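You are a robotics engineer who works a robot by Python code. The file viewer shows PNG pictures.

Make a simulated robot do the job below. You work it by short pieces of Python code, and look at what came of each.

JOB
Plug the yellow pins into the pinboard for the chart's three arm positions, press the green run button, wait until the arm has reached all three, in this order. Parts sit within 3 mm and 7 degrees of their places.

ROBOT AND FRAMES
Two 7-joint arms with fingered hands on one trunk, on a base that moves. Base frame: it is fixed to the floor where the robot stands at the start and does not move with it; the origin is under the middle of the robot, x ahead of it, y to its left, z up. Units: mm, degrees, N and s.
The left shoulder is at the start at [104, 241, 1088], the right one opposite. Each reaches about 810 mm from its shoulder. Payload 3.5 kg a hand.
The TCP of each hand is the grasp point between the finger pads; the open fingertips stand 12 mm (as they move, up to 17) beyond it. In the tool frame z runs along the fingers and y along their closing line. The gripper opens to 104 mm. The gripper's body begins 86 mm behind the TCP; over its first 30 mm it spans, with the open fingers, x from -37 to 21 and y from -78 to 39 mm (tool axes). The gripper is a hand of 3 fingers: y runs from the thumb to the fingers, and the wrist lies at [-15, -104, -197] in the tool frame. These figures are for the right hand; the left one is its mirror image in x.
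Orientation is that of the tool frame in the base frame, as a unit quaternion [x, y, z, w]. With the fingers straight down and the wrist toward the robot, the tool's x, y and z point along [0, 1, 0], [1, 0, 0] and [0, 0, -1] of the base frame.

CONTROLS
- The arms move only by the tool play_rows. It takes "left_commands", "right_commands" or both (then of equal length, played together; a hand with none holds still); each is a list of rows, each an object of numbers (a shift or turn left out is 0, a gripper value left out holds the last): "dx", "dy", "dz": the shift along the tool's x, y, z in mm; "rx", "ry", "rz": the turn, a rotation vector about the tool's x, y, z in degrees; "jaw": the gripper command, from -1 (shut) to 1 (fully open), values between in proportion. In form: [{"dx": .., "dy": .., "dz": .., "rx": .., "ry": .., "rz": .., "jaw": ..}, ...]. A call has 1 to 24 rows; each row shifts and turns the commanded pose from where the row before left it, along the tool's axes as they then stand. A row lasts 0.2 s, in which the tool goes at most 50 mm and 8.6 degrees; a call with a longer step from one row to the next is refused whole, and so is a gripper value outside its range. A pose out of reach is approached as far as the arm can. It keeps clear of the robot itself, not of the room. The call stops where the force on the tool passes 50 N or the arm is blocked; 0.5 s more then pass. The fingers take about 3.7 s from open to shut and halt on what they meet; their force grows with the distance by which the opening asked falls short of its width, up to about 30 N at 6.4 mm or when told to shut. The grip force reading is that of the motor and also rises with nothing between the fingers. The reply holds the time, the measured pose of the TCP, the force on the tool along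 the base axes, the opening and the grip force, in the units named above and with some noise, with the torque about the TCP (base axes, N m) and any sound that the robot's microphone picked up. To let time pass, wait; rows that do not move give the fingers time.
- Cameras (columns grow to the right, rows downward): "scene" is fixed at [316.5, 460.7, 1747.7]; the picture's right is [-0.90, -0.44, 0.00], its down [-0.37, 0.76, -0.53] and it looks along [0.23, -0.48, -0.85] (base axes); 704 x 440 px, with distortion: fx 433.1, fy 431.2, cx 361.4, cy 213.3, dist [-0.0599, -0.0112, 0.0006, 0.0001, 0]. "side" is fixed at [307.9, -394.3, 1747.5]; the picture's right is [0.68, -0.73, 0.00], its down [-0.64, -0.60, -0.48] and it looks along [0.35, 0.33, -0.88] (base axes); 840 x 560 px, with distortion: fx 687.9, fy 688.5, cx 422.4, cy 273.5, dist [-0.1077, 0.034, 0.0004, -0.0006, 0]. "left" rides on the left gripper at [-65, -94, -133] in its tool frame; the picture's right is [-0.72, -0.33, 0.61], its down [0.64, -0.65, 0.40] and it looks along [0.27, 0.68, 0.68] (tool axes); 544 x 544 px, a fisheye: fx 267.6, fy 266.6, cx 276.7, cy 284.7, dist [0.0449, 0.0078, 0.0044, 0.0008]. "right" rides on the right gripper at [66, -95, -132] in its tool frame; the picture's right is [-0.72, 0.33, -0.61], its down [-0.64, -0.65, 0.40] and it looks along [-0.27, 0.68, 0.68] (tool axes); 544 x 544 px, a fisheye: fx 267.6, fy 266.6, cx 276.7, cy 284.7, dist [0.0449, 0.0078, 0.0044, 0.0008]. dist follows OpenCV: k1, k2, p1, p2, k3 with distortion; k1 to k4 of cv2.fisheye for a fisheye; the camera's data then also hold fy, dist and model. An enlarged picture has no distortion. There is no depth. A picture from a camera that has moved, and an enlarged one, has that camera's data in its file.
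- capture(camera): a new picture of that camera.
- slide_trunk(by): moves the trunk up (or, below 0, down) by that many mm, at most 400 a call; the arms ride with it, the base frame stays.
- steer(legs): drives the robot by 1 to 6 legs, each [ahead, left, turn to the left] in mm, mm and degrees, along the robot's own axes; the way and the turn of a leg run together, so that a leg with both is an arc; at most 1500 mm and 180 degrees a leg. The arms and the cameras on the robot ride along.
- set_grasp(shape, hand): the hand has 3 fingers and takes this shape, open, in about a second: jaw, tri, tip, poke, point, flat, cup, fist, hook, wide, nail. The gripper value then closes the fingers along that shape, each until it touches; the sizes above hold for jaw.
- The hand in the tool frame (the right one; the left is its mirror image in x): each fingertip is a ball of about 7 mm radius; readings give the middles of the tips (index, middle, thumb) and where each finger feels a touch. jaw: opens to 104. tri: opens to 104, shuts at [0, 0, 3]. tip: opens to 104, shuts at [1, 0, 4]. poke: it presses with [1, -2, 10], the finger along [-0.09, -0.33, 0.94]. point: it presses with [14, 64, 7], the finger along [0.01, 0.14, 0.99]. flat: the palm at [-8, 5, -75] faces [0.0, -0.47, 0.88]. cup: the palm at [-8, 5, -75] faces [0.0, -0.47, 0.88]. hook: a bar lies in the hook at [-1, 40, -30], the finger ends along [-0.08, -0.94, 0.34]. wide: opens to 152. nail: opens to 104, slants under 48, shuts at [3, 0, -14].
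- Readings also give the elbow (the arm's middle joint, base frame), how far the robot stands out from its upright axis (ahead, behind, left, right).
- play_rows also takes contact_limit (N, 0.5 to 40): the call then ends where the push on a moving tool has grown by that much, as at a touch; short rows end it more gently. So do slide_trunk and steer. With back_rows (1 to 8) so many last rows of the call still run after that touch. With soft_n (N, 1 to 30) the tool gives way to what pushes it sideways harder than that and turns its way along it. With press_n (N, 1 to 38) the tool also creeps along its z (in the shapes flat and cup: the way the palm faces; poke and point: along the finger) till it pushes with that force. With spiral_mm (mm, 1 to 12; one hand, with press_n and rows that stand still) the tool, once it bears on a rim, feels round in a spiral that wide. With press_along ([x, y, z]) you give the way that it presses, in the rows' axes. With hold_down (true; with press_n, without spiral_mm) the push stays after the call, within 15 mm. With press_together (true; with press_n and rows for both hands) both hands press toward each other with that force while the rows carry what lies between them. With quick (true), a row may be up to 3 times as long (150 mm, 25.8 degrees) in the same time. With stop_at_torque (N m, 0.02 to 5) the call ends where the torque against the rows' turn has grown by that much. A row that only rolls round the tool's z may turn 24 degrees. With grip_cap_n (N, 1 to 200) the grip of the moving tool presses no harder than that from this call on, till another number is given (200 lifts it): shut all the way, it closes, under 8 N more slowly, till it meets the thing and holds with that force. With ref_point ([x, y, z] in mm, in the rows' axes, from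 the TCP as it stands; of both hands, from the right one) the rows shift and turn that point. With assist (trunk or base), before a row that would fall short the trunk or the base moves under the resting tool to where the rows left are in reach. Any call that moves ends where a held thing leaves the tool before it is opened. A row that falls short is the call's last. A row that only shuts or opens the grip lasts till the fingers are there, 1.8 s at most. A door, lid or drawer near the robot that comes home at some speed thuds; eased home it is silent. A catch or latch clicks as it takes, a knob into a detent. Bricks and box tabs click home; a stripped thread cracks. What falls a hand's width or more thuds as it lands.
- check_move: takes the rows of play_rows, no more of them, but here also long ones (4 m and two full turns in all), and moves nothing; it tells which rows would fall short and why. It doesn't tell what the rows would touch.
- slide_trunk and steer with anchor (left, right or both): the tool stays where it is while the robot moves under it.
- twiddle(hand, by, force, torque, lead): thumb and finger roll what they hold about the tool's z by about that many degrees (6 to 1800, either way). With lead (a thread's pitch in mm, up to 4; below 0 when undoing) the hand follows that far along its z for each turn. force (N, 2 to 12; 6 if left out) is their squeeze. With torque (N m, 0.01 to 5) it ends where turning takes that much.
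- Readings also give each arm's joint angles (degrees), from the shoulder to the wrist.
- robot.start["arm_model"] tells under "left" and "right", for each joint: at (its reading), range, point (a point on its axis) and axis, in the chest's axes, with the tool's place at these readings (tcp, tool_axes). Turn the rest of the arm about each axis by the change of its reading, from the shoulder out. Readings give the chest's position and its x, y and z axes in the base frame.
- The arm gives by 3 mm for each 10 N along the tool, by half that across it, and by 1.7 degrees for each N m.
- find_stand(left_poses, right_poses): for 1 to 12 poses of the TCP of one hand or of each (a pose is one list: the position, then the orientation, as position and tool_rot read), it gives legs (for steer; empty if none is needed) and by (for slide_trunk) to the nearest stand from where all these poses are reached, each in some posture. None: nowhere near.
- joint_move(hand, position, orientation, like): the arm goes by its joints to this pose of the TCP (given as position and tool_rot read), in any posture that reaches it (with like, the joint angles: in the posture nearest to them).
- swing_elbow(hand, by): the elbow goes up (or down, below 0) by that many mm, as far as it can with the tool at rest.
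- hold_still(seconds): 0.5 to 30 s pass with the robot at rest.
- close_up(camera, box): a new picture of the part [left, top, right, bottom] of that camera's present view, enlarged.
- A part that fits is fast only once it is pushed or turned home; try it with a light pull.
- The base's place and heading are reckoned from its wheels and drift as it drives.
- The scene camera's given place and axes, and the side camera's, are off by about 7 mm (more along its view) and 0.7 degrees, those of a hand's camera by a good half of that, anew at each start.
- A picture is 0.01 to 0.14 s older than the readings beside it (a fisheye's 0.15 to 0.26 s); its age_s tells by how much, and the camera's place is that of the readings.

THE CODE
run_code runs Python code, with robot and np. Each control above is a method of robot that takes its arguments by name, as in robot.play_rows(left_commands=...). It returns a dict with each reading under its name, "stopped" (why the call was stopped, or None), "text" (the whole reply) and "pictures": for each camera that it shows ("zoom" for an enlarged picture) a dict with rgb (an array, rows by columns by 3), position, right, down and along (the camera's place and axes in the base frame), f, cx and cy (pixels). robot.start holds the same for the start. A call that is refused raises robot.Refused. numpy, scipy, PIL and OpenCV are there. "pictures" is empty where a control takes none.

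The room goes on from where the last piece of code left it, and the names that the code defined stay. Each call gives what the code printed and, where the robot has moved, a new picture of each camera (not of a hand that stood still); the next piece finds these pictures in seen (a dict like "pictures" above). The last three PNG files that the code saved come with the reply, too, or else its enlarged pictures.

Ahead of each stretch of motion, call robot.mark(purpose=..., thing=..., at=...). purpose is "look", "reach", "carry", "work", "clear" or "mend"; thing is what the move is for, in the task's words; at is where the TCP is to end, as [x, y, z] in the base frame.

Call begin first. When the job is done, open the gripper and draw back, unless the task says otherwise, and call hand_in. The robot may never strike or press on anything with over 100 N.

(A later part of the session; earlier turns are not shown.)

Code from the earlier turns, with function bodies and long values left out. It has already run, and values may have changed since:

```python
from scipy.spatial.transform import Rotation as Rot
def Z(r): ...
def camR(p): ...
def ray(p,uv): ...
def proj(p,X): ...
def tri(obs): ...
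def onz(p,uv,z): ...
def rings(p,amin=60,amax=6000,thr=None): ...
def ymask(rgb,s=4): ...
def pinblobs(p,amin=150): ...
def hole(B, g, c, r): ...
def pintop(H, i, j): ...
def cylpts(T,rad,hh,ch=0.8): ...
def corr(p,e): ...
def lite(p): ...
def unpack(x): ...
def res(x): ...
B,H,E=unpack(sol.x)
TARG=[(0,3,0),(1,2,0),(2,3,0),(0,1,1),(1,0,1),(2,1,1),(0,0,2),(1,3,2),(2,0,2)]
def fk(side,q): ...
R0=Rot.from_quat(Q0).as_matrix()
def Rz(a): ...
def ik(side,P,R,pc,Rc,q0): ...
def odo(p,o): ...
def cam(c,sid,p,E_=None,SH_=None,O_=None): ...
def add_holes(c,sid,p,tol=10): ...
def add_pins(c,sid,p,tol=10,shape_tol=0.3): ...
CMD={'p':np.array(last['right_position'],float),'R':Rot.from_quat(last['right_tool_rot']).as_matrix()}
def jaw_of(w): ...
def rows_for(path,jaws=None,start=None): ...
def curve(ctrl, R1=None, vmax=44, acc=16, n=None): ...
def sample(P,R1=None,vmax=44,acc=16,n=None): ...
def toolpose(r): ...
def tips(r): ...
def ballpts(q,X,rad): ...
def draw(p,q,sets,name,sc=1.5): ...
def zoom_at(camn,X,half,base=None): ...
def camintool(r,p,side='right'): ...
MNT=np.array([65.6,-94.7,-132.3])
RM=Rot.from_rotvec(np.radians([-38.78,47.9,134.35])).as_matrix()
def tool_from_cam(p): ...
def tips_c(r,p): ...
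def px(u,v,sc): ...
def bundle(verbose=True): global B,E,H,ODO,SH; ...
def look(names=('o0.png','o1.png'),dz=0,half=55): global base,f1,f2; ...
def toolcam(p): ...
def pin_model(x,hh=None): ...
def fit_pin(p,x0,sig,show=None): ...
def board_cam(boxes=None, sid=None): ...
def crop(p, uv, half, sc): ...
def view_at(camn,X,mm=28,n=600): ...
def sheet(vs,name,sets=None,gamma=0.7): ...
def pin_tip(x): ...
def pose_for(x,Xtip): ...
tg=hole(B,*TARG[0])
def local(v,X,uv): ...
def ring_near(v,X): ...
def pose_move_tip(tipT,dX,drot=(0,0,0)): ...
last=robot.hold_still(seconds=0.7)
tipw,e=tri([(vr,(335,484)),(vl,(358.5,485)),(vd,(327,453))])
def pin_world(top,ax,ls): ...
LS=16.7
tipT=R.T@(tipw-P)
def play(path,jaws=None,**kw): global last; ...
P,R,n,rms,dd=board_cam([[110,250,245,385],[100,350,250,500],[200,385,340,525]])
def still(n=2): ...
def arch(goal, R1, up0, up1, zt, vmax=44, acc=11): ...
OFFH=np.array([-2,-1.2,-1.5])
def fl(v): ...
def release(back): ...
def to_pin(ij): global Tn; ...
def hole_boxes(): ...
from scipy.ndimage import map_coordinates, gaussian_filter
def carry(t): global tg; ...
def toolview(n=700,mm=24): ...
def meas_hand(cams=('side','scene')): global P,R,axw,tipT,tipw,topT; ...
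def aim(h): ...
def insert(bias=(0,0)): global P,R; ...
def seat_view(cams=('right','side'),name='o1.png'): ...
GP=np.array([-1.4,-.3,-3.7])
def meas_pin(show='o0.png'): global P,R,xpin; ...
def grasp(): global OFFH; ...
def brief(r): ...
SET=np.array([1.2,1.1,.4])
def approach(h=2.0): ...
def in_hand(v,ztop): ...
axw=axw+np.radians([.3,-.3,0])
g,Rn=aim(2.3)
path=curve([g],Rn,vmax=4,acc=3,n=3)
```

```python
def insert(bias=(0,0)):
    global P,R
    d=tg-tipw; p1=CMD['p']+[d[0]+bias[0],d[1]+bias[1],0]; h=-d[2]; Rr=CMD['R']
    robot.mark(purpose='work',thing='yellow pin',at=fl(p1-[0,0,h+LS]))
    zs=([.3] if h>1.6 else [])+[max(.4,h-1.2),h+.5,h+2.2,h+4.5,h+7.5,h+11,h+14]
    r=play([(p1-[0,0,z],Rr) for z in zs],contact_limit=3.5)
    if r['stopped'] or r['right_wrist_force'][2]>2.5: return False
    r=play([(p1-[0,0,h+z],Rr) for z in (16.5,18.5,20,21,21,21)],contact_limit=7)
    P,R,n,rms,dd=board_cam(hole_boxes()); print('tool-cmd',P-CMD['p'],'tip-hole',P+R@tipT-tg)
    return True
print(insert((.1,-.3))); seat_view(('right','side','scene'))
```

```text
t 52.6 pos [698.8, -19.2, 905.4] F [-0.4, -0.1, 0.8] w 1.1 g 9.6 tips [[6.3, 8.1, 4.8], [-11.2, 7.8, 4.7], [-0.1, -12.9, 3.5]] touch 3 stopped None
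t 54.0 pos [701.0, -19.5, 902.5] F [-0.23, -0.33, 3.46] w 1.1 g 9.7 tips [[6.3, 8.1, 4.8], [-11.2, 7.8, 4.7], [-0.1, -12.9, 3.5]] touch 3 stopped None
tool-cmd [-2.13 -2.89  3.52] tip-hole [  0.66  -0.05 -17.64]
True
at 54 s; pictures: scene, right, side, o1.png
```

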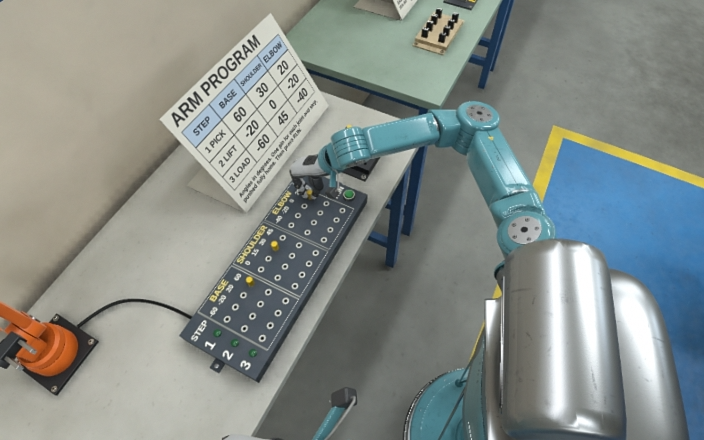

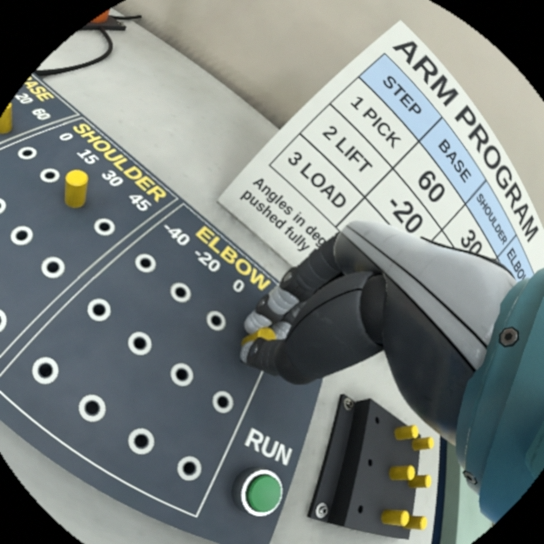

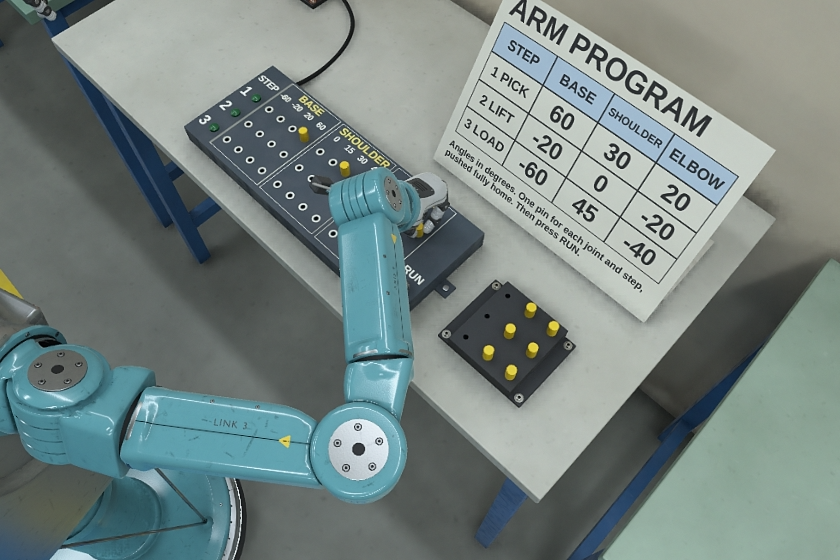

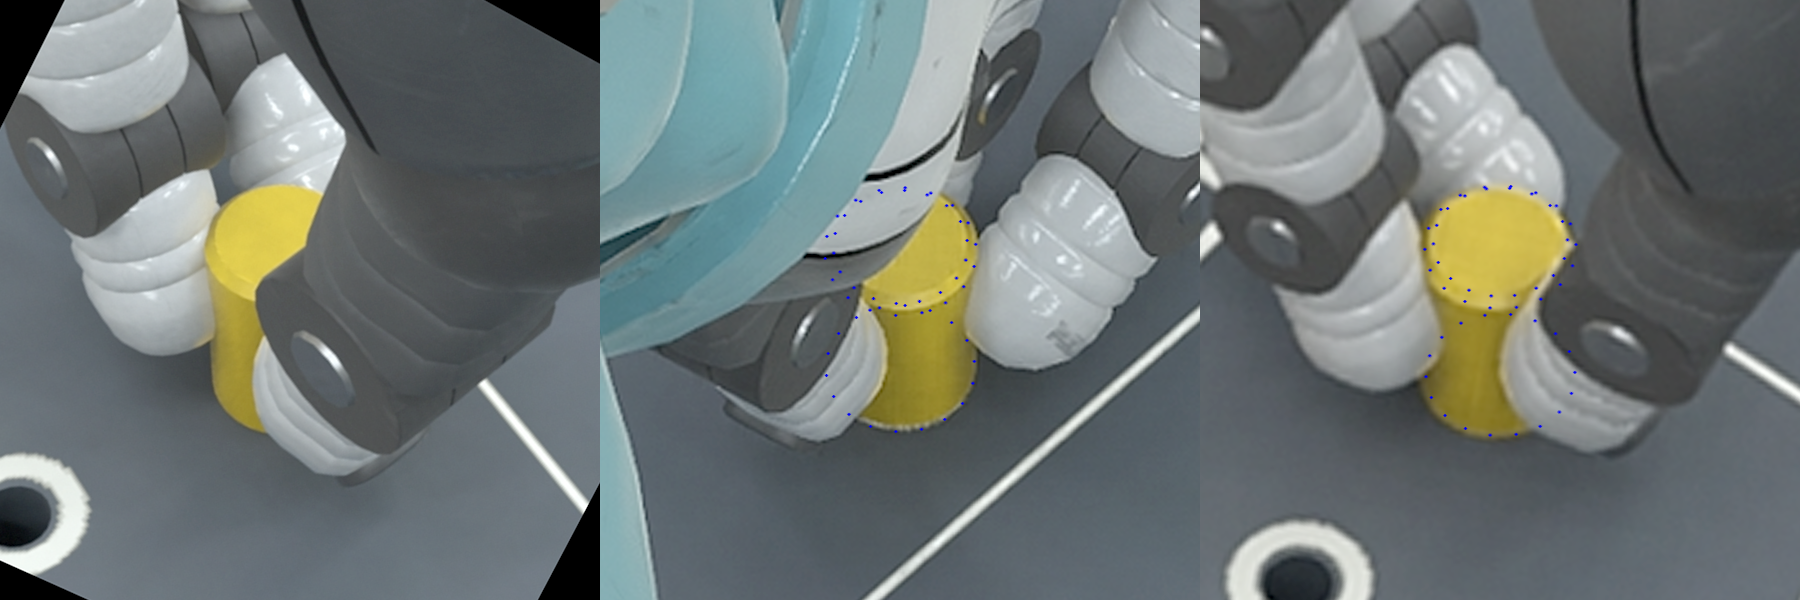

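```python
OFFB=np.array([-2.6,-2.8,1.1]); HT=7
def approach(h=2.0):
    g,Rn=aim(h); g=g+.75*((P-CMD['p'])-OFFB); dz=CMD['p'][2]-g[2]
    path=curve([g+[0,0,dz*.6],g],Rn,vmax=4,acc=3); play(path+[path[-1]]*2)
def held(): 
    t=np.array(last['right_fingertips']); return len([x for x in last.get('right_touch',[]) if x])==3 and last['right_finger_force']>4
def fetch(ij,t,back=2.6):
    release(back); assert last['right_gripper_width']>19
    to_pin(ij); assert not last['stopped']; meas_pin(None); grasp(); assert held()
    carry(t); assert not last['stopped'] and held()
fetch((-1,0),TARG[3]); meas_hand(('side','left'))
```

```text
t 55.5 pos [700.2, -19.7, 901.8] F [-0.1, 0.2, 0.3] w 19.5 g 0.1 tips [[6.0, 18.9, 5.6], [-11.1, 17.9, 4.3], [-1.1, -20.1, 3.5]] touch 0 stopped None
t 58.6 pos [625.9, -218.9, 916.3] F [-0.34, 0.51, 0.37] w 20.6 g 0.1 tips [[5.8, 18.3, 4.1], [-11.1, 17.9, 4.3], [-1.1, -20.1, 3.5]] touch 0 stopped None
tool-cmd [-2.48 -4.22  0.79] 13 0.08 rot [-0.02  0.12 -0.07] pin expected [-0.43 -0.71 17.91] seen [-0.39 -0.91 18.03] 0.71
t 59.9 pos [626.2, -215.9, 893.9] F [-0.2, 0.5, -0.7] w 20.6 g 0.0 tips [[5.8, 18.3, 4.1], [-11.1, 17.9, 4.3], [-1.1, -20.1, 3.5]] touch 0 stopped None
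tool-cmd [-2.5  -3.35  1.6 ] 10 0.08 rot [ 0.01  0.06 -0.06] pin expected [-1.58 -0.42 -3.31] seen [-1.21 -0.75 -3.06] 0.77
t 61.4 pos [626.3, -215.8, 894.1] F [-0.03, 0.22, 0.22] w 3.8 g 8.4 tips [[6.3, 9.3, 5.0], [-10.5, 10.4, 4.2], [0.3, -10.6, 2.6]] touch 3 stopped None
t 65.9 pos [663.6, 296.1, 927.1] F [0.1, 0.23, 0.36] w 4.2 g 9.7 tips [[5.6, 8.8, 4.3], [-11.8, 10.1, 3.7], [-1.5, -11.4, 3.2]] touch 3 stopped None
tip from head alone [-3.8   0.01 34.98] 0.88
top [-4.26  2.05 -3.06] tip [-3.6  -0.24 34.98] 0.87 0.89 | tool-cmd [-0.3  -4.74  1.38] 37 0.07 | tip-hole [ 2.79 -4.37  7.28] axis deg [-3.47  0.93]
at 66 s; pictures: scene, right, side, o0.png, o1.png
```

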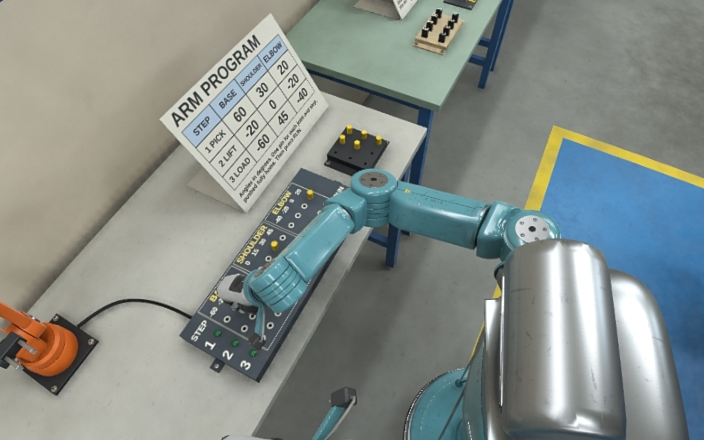

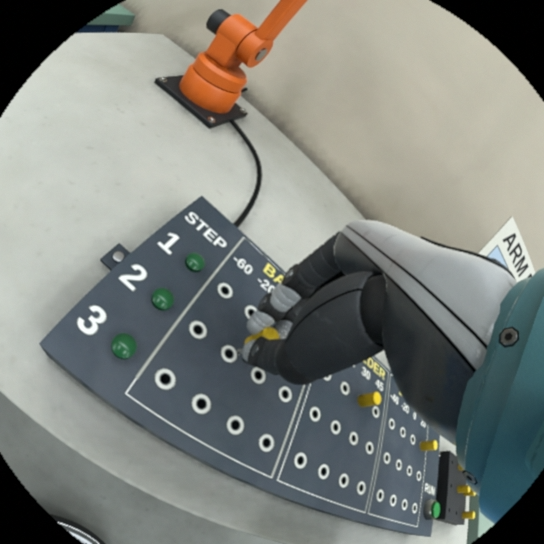

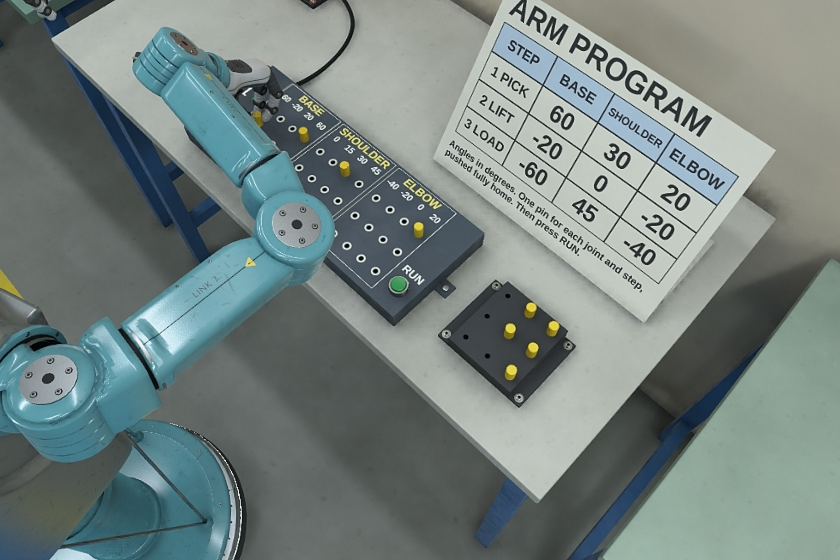

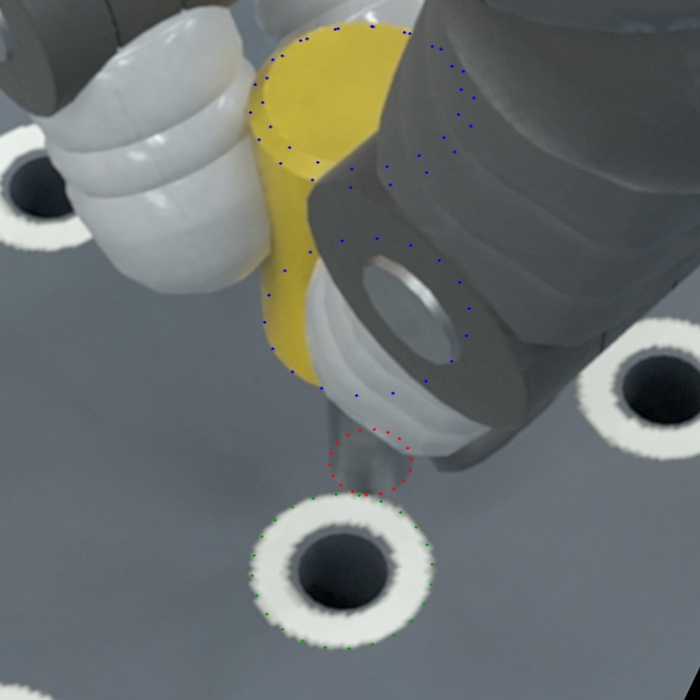

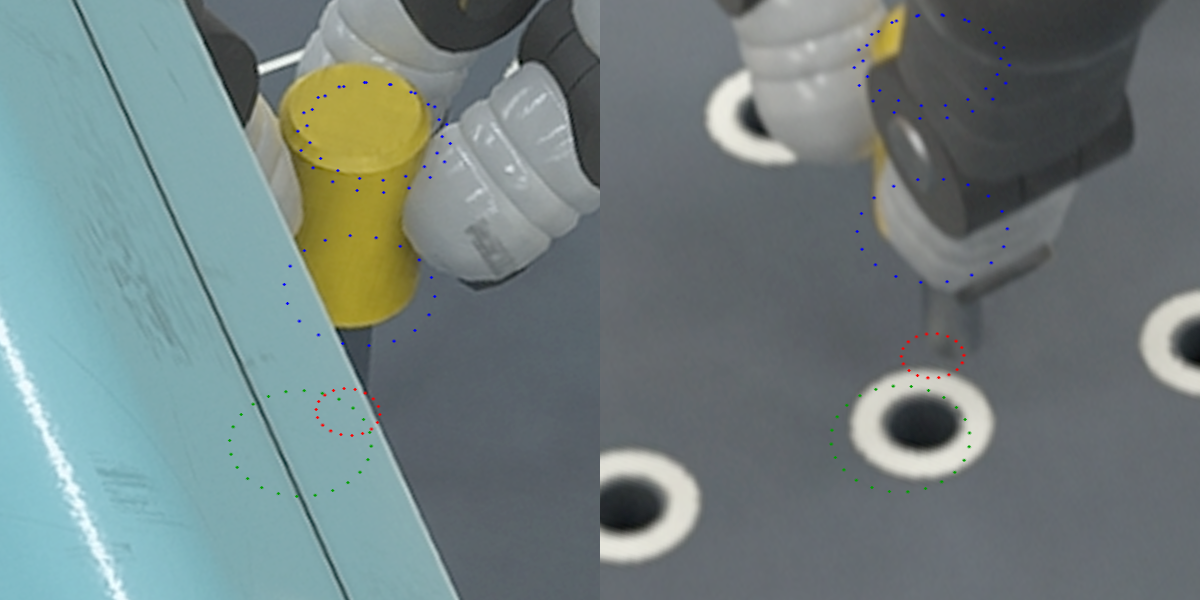

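```python
xpin[2]=-5.05; meas_hand(None)
def approach(h=2.0,k=.75):
    g,Rn=aim(h); g=g+k*((P-CMD['p'])-OFFB); dz=CMD['p'][2]-g[2]
    path=curve([g+[0,0,dz*.6],g],Rn,vmax=4,acc=3); play(path+[path[-1]]*2)
assert np.linalg.norm(tipT[:2]-[-2.8,-1.3])<.7
approach(k=.5); meas_hand(('side','left'))
```

```text
tip from head alone [-3.25 -0.95 32.99] 0.88
top [-3.26  0.54 -5.05] tip [-2.85 -1.35 32.99] 0.87 0.9 | tool-cmd [-0.3  -4.74  1.38] 37 0.07 | tip-hole [ 1.68 -3.62  9.27] axis deg [-2.87  0.54]
t 67.2 pos [660.2, 298.2, 921.2] F [-0.18, 0.48, -0.15] w 4.2 g 9.8 tips [[5.6, 8.8, 4.3], [-11.8, 10.1, 3.7], [-1.5, -11.4, 3.2]] touch 3 stopped None
tip from head alone [-3.25 -0.86 32.99] 0.87
top [-3.26  0.54 -5.05] tip [-2.85 -1.26 32.99] 1.1 0.9 | tool-cmd [-0.9  -4.81  1.99] 34 0.08 | tip-hole [ 0.65 -1.06  2.76] axis deg [ 0.16 -0.04]
at 67 s; pictures: scene, right, side, o0.png, o1.png
```

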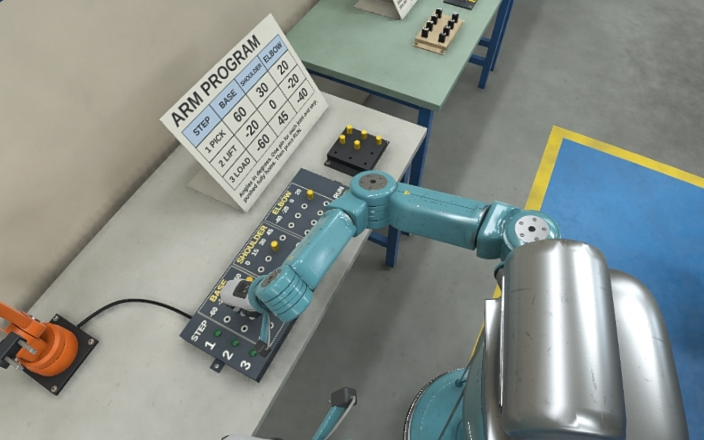

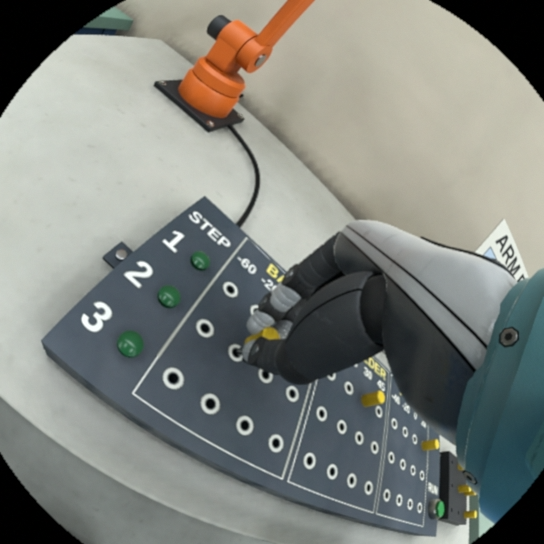

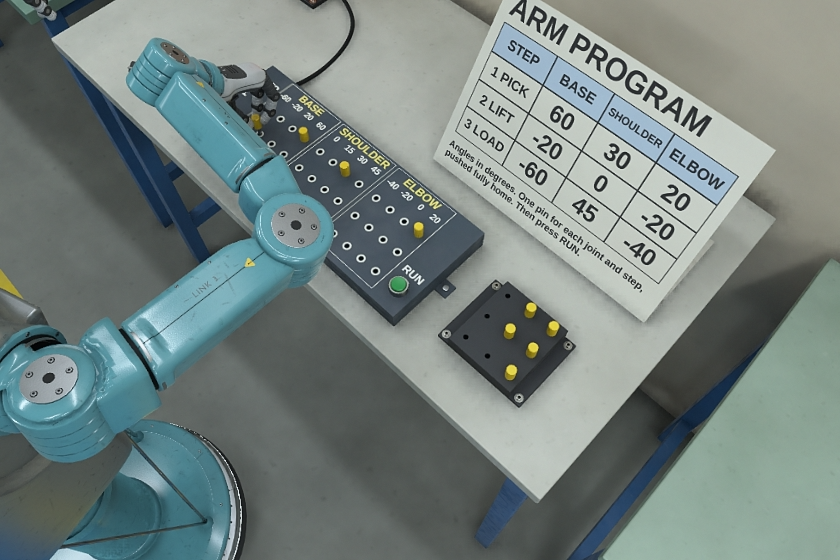

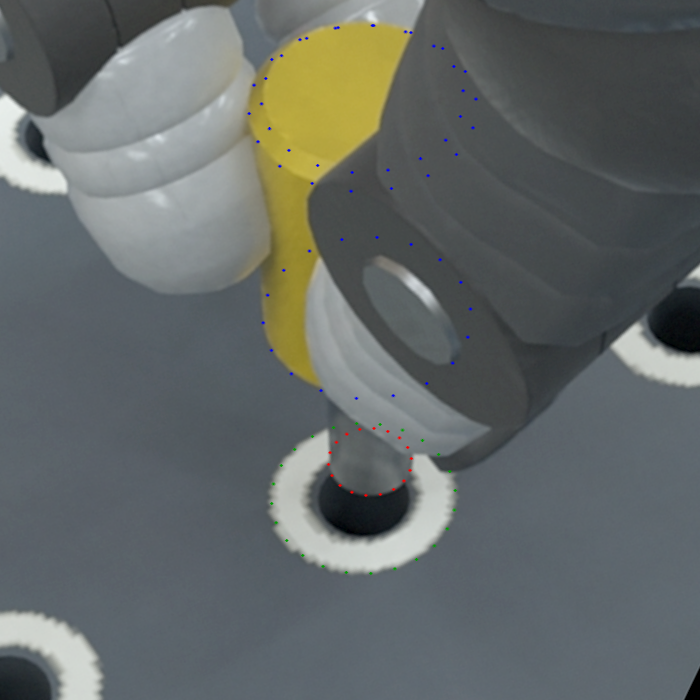

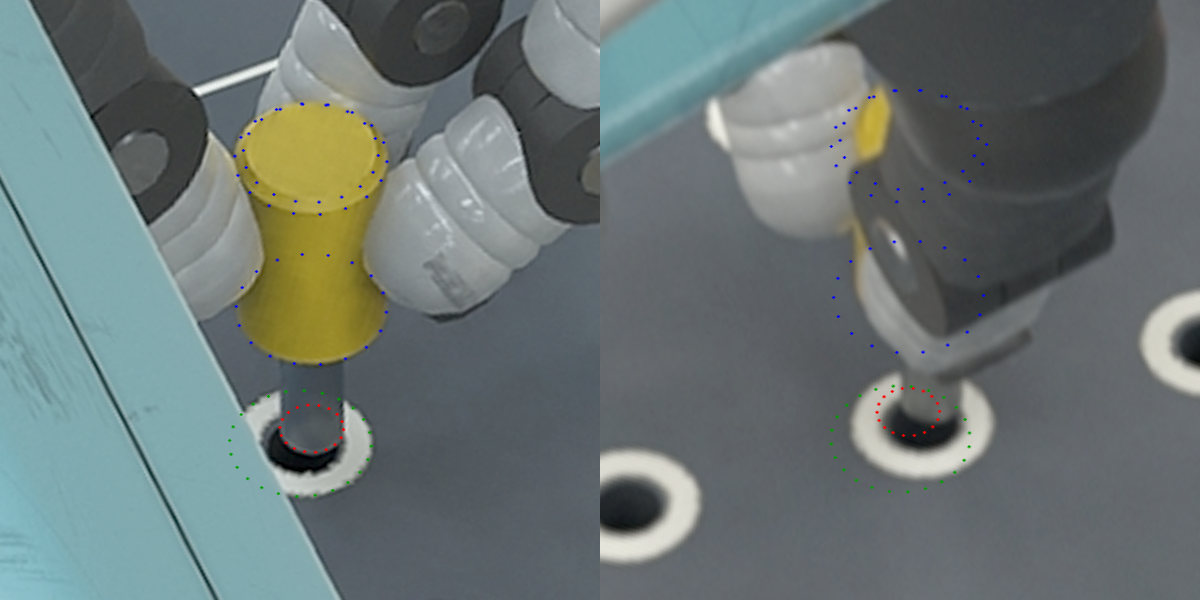

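```python
print(insert((0,0))); seat_view(('right','side'))
```

```text
t 68.8 pos [659.1, 299.3, 918.9] F [0.2, -1.0, 0.5] w 3.6 g 10.1 tips [[7.2, 7.7, 3.8], [-11.2, 10.1, 3.7], [0.2, -10.2, 2.7]] touch 3 stopped stopped in row 5 (right hand): the force on the tool changed by as much as was asked; the commanded pose now lies on the row's line, as far along as the tool got
    stopped in row 5 (right hand) : the force on the tool changed by as much as was asked; the commanded pose now lies on the row's line, as far along as the tool got
False
at 69 s; pictures: scene, side, o1.png
```

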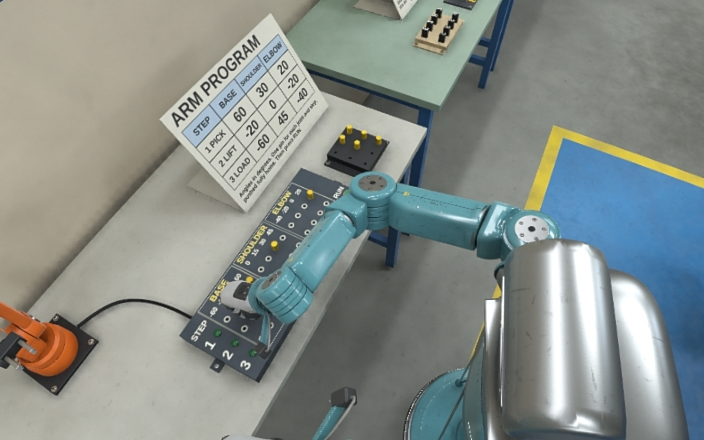

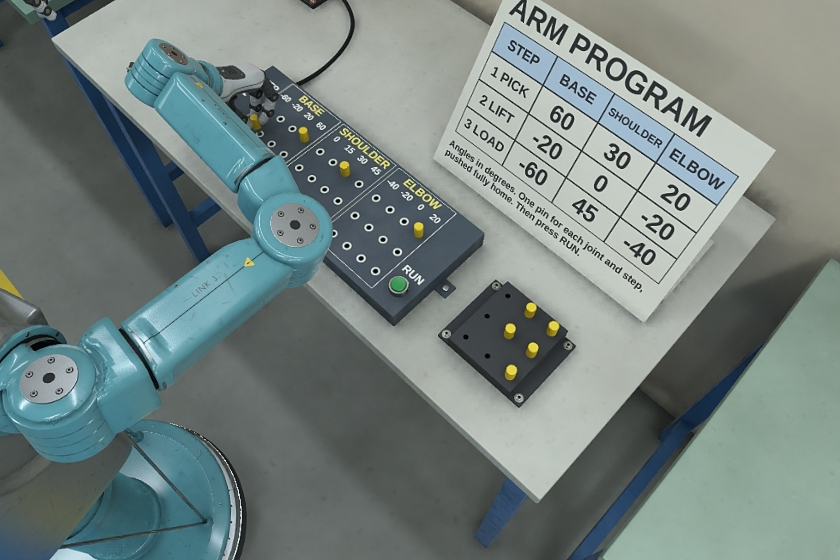

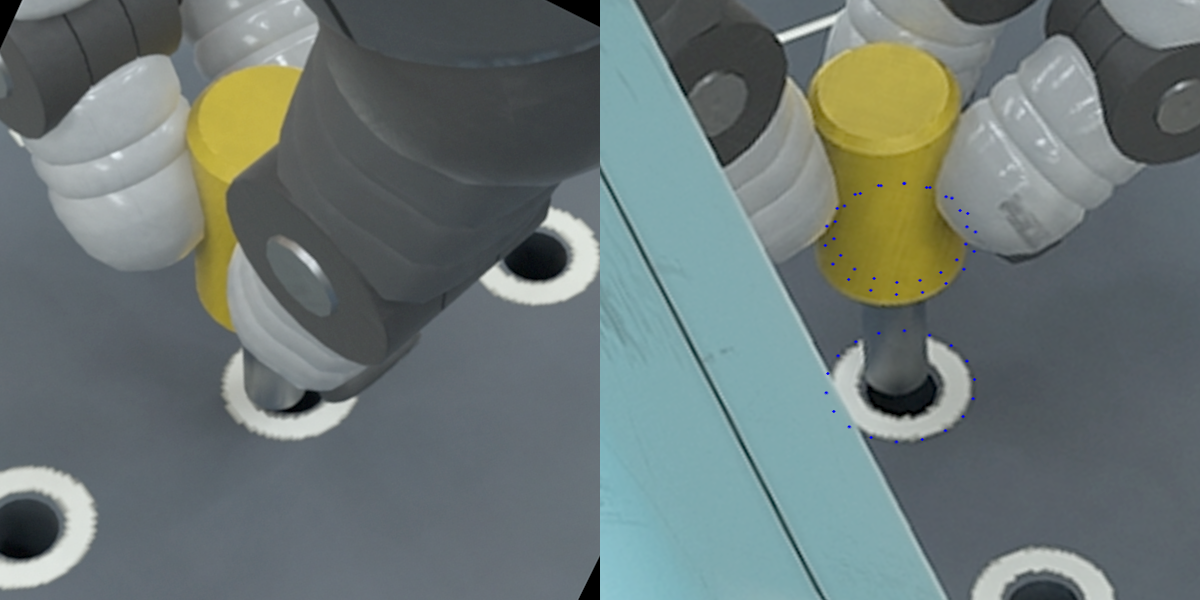

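```python
def depth_fit(topT,tipT,P,R,cams):
    C=toolcam({'right':0})['position'] if False else corr({'position':MNT.copy(),'right':RM.T[0],'down':RM.T[1],'along':RM.T[2]},E['right'])['position']
    sl=lambda X,s:C+(X-C)*(X[2]+s-C[2])/(X[2]-C[2])
    ss=np.arange(-4,2.01,.1); out={}
    for c in cams:
        v=view_at(c,tg+[0,0,20],n=600); im=gaussian_filter(v['rgb'].astype(float),(1.5,1.5,0)); rg=(im[...,0]+im[...,1])/2; Y=np.clip(((rg-im[...,2])/(rg+10)-.08)/.55,0,1)
        r=v['right']; fw=np.cross([0,0,1.],r); arc=lambda a0,a1,n:(lambda a:np.cos(a)[:,None]*r+np.sin(a)[:,None]*fw)(np.radians(np.linspace(a0,a1,n)))
        def S(X): uv=proj(v,X); return map_coordinates(Y,[uv[:,1],uv[:,0]],order=1)
        sc=[]
        for s in ss:
            a=P+R@sl(topT,s); b=P+R@sl(tipT,s); u=(b-a)/np.linalg.norm(b-a); t=0
            for Cc,A in((a+.8*u,arc(0,180,30)),(a+H[7]*u,arc(180,360,30))):
                t+=np.mean([np.mean(S(Cc+A*(H[6]-w))-S(Cc+A*(H[6]+w))) for w in(.3,.6,.9)])/2
            sc.append(t)
        out[c]=(round(float(ss[np.argmax(sc)]),1),round(float(max(sc)),2))
    return out
def meas_full(cams=('side','scene')):
    v=toolview(); a,b,_,_=in_hand(v,xpin[2]); P,R,n,rms,dd=board_cam(hole_boxes())
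    o=depth_fit(a,b,P,R,[c for c in cams if c!='left']); print('depth',o)
    if 'side' in o and o['side'][1]>.2: xpin[2]+=o['side'][0]
    meas_hand(cams)
meas_full(('side','left'))
```

```text
tip from head alone [-2.82 -0.17 32.99] 0.82
depth {'side': (0.4, 0.84)}
tip from head alone [-2.93  0.04 33.39] 0.82
top [-2.76  0.98 -4.65] tip [-2.33 -0.56 33.39] 1.13 0.88 | tool-cmd [-1.08 -3.34  2.59] 31 0.07 | tip-hole [0.07 2.01 0.54] axis deg [ 0.51 -0.02]
at 69 s; pictures: o0.png, o1.png
```

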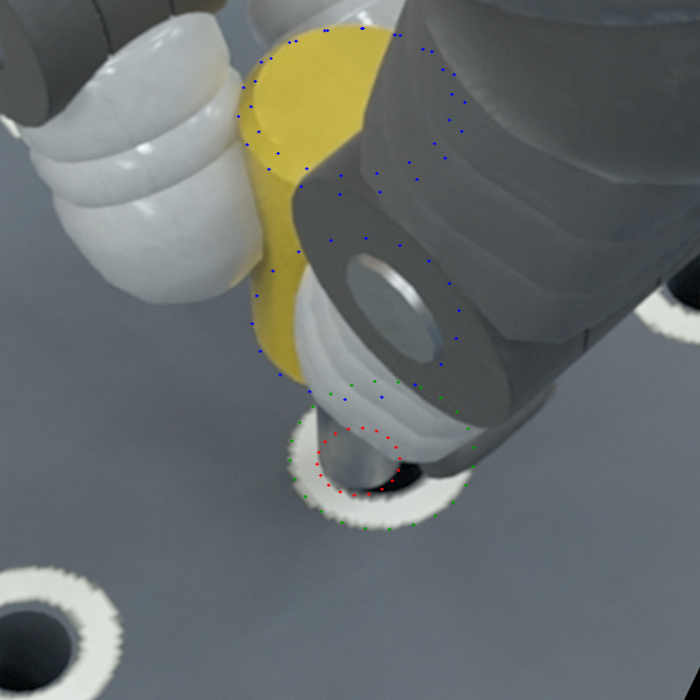

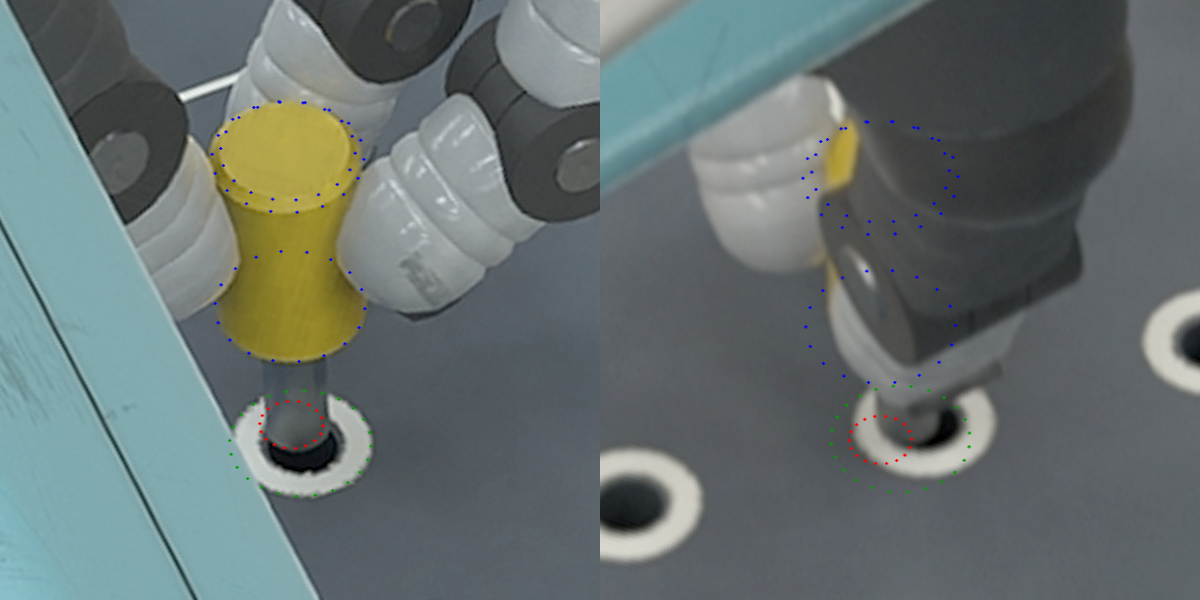

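```python
def push_home(p1,h,Rr):
    global P,R
    robot.mark(purpose='work',thing='yellow pin',at=fl(p1-[0,0,h+LS]))
    r=play([(p1-[0,0,h+z],Rr) for z in (16.5,18.5,20,21,21,21)],contact_limit=7)
    P,R,n,rms,dd=board_cam(hole_boxes()); print('tool-cmd',P-CMD['p'],'tip-hole',P+R@tipT-tg)
p1=CMD['p']+[-.2,-1.7,0]; Rr=CMD['R']; h=.3
robot.mark(purpose='mend',thing='yellow pin',at=fl(p1-[0,0,h+LS]))
r=play([(p1-[0,0,z],Rr) for z in (-.4,0,1,2.5,4.8,7.8,11.3,14.3)],contact_limit=3.5)
if not r['stopped'] and r['right_wrist_force'][2]<2.5: push_home(p1,h,Rr)
seat_view(('right','side'))
```

```text
t 71.5 pos [659.5, 300.9, 904.8] F [-0.1, -0.8, 0.1] w 3.6 g 10.2 tips [[7.2, 7.7, 3.8], [-11.2, 10.1, 3.7], [0.2, -10.2, 2.7]] touch 3 stopped None
t 72.8 pos [659.2, 299.6, 899.1] F [-0.09, -0.9, 4.83] w 3.7 g 10.0 tips [[6.6, 7.5, 3.2], [-10.9, 10.1, 3.5], [0.9, -10.1, 2.6]] touch 3 stopped None
tool-cmd [-0.4  -3.59  5.44] tip-hole [  0.62   0.11 -17.92]
at 73 s; pictures: scene, right, side, o1.png
```

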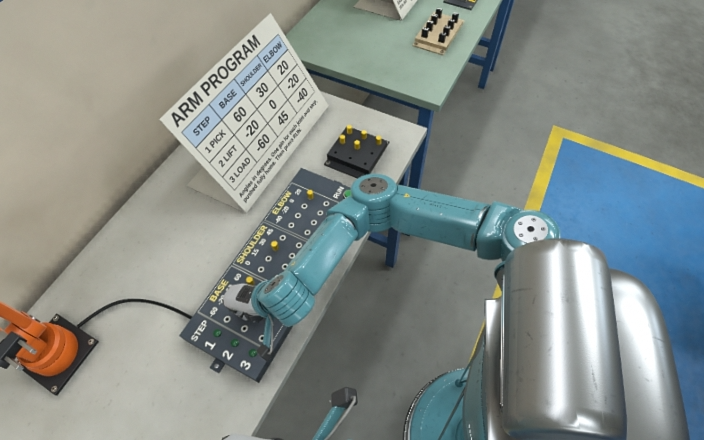

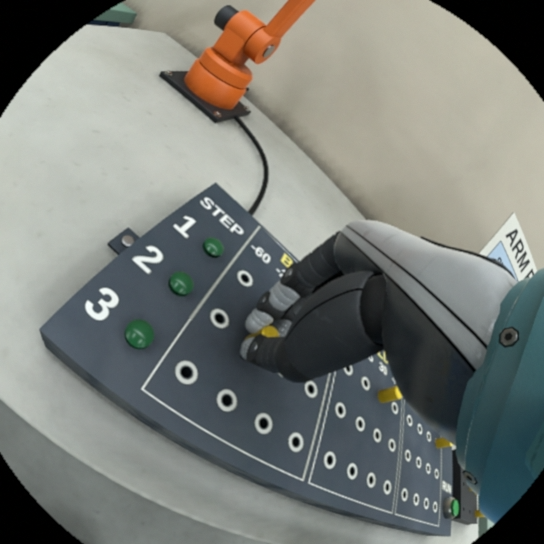

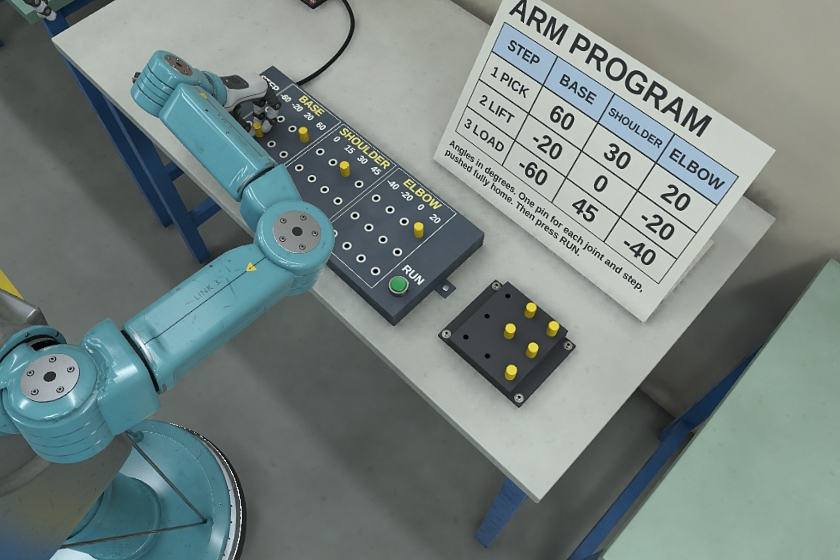

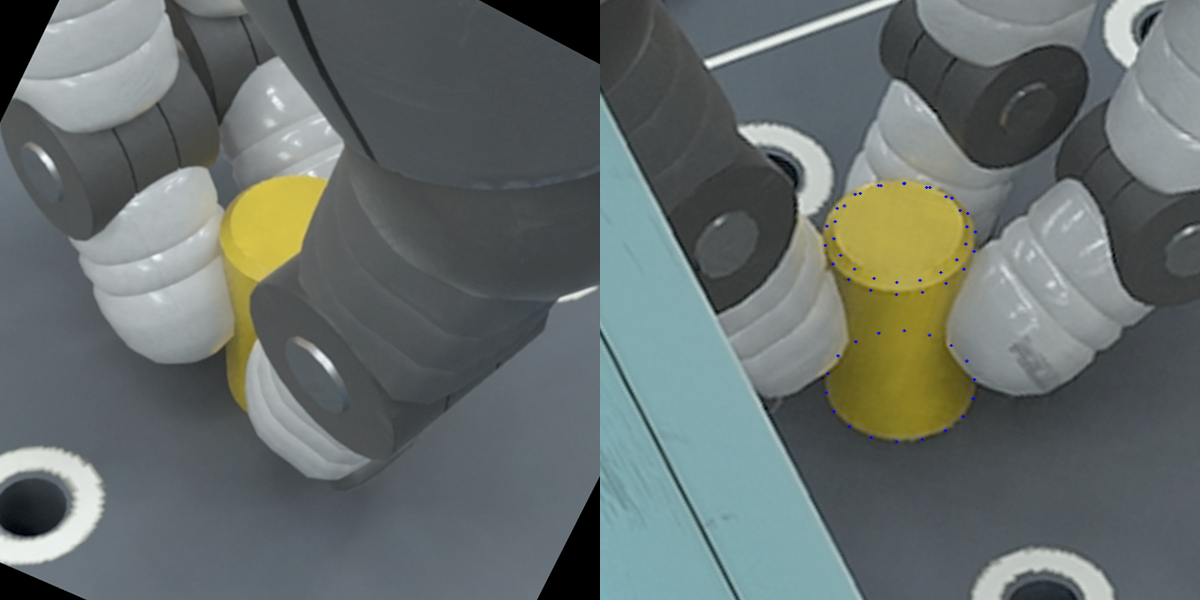

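```python
def grasp():
    global OFFH
    off=.35*OFFH+.65*(P-CMD['p']+[.7,1.0,.6]); goal=P+R@(xpin[:3]-GP)-off; h=CMD['p'][2]-goal[2]
    path=curve([goal+[0,0,h*.75],goal+[0,0,h*.4],goal],vmax=9,acc=4); play(path+[path[-1]])
    meas_pin(None); OFFH=.4*OFFH+.6*(P-CMD['p'])
    assert np.abs(xpin[:3]-GP).max()<1.7
    play([(CMD['p'],CMD['R'])],-1,grip_cap_n=10)
GP=np.array([-1.2,0,-3.7]); OFFB=np.array([-1.6,-3.2,1.9]); HT=9
fetch((0,0),TARG[4]); meas_full()
```

```text
t 74.3 pos [659.4, 300.6, 900.1] F [0.7, 0.7, 0.7] w 20.2 g 0.1 tips [[5.9, 17.8, 4.6], [-11.3, 19.1, 4.2], [0.1, -19.5, 3.0]] touch 0 stopped None
t 78.8 pos [670.0, -219.4, 916.6] F [-0.56, -0.24, -0.28] w 20.2 g 0.1 tips [[5.9, 17.8, 4.6], [-11.3, 19.1, 4.2], [0.1, -19.5, 3.0]] touch 0 stopped None
tool-cmd [-2.22 -4.67  1.37] 8 0.1 rot [ 0.04  0.02 -0.22] pin expected [ 0.15 -0.48 18.28] seen [ 0.36 -0.88 18.41] 0.73
t 80.1 pos [670.1, -217.2, 894.3] F [0.5, -0.2, -0.6] w 20.2 g 0.1 tips [[5.9, 17.8, 4.6], [-11.3, 19.1, 4.2], [0.1, -19.5, 3.0]] touch 0 stopped None
tool-cmd [-2.28 -2.89  3.21] 5 0.07 rot [-0.01 -0.05 -0.29] pin expected [-2.06  0.75 -2.39] seen [-1.62 -0.03 -2.26] 0.78
t 81.4 pos [670.1, -217.1, 894.5] F [0.07, 0.02, 0.2] w 5.7 g 7.5 tips [[6.4, 6.6, 3.8], [-11.3, 11.4, 3.9], [-0.3, -10.0, 3.0]] touch 3 stopped None
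t 85.5 pos [659.6, 200.7, 931.0] F [-0.33, -0.01, -0.35] w 5.7 g 9.9 tips [[6.3, 6.6, 3.0], [-11.3, 11.4, 3.9], [-0.3, -10.0, 2.0]] touch 3 stopped None
tip from head alone [-3.89 -0.13 35.79] 0.56
depth {'side': (-1.1, 0.84), 'scene': (-4.0, 0.1)}
tip from head alone [-3.57 -0.62 34.69] 0.56
top [-4.78  0.69 -3.36] tip [-3.12 -1.17 34.69] 1.01 0.75 | tool-cmd [-0.23 -2.79  3.96] 23 0.08 | tip-hole [ 0.23 -1.09 12.16] axis deg [-2.76  2.5 ]
at 86 s; pictures: scene, right, side, o0.png, o1.png
```

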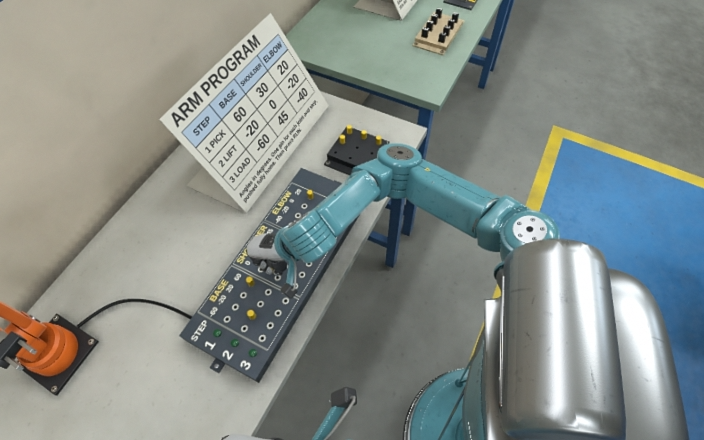

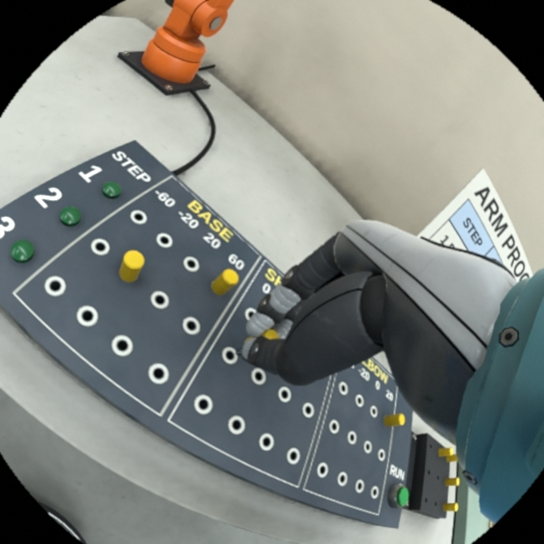

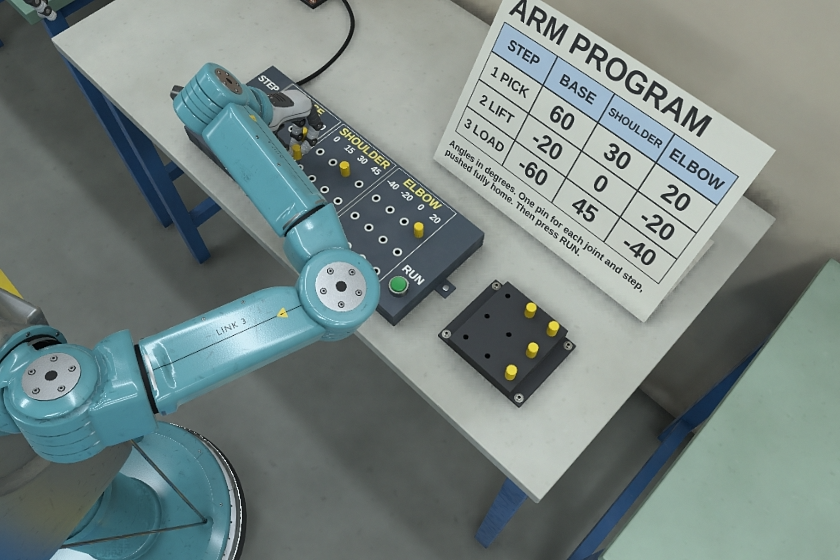

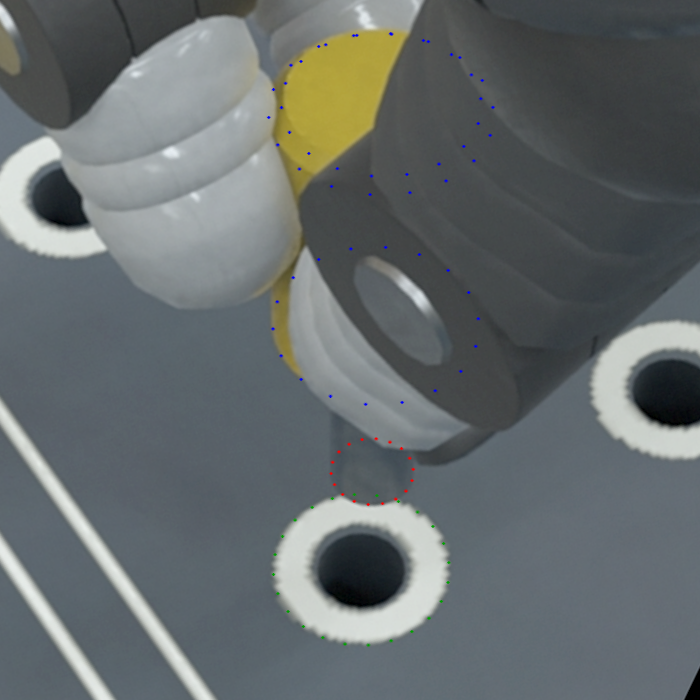

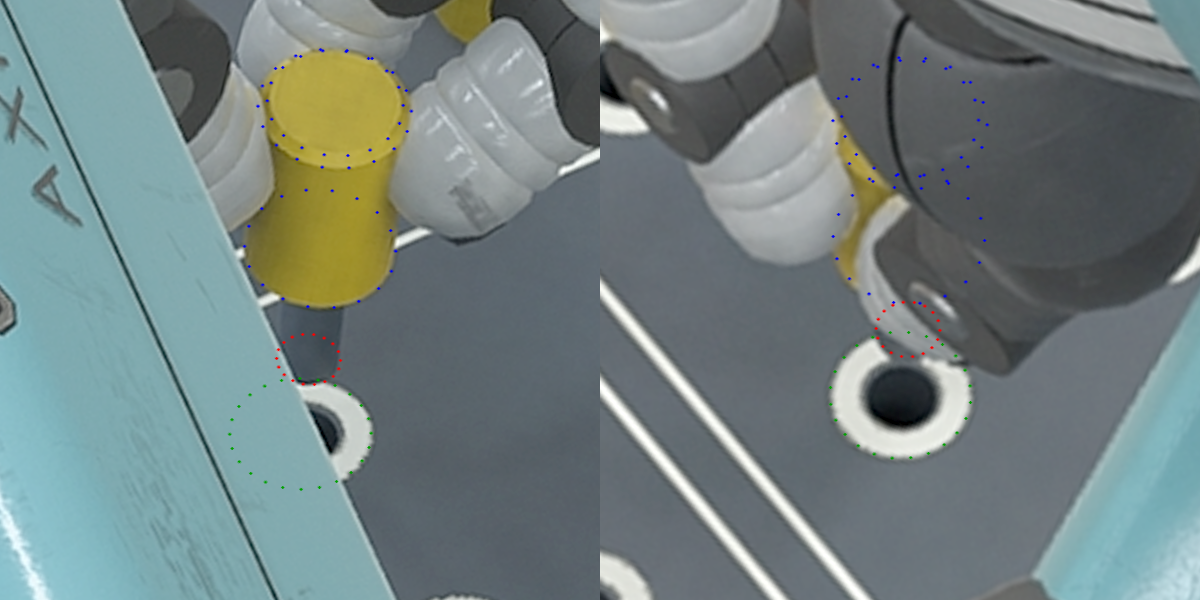

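```python
OFFB=np.array([-1.0,-2.8,3.2])
approach(h=2.2,k=.4); meas_full(('side',))
```

```text
t 87.1 pos [658.1, 202.8, 921.1] F [0.33, 0.02, -0.05] w 6.3 g 7.1 tips [[6.3, 6.6, 3.0], [-11.3, 11.4, 3.9], [-0.3, -10.0, 2.0]] touch 3 stopped None
tip from head alone [-3.32 -0.42 34.69] 0.67
depth {'side': (0.0, 0.87)}
tip from head alone [-3.32 -0.42 34.69] 0.67
top [-4.54  0.89 -3.36] tip [-2.77 -1.02 34.69] 1.1 0.81 | tool-cmd [-1.03 -3.11  2.93] 22 0.08 | tip-hole [-0.52  0.17  1.44] axis deg [-0.37  0.38]
at 87 s; pictures: scene, right, side, o0.png, o1.png
```

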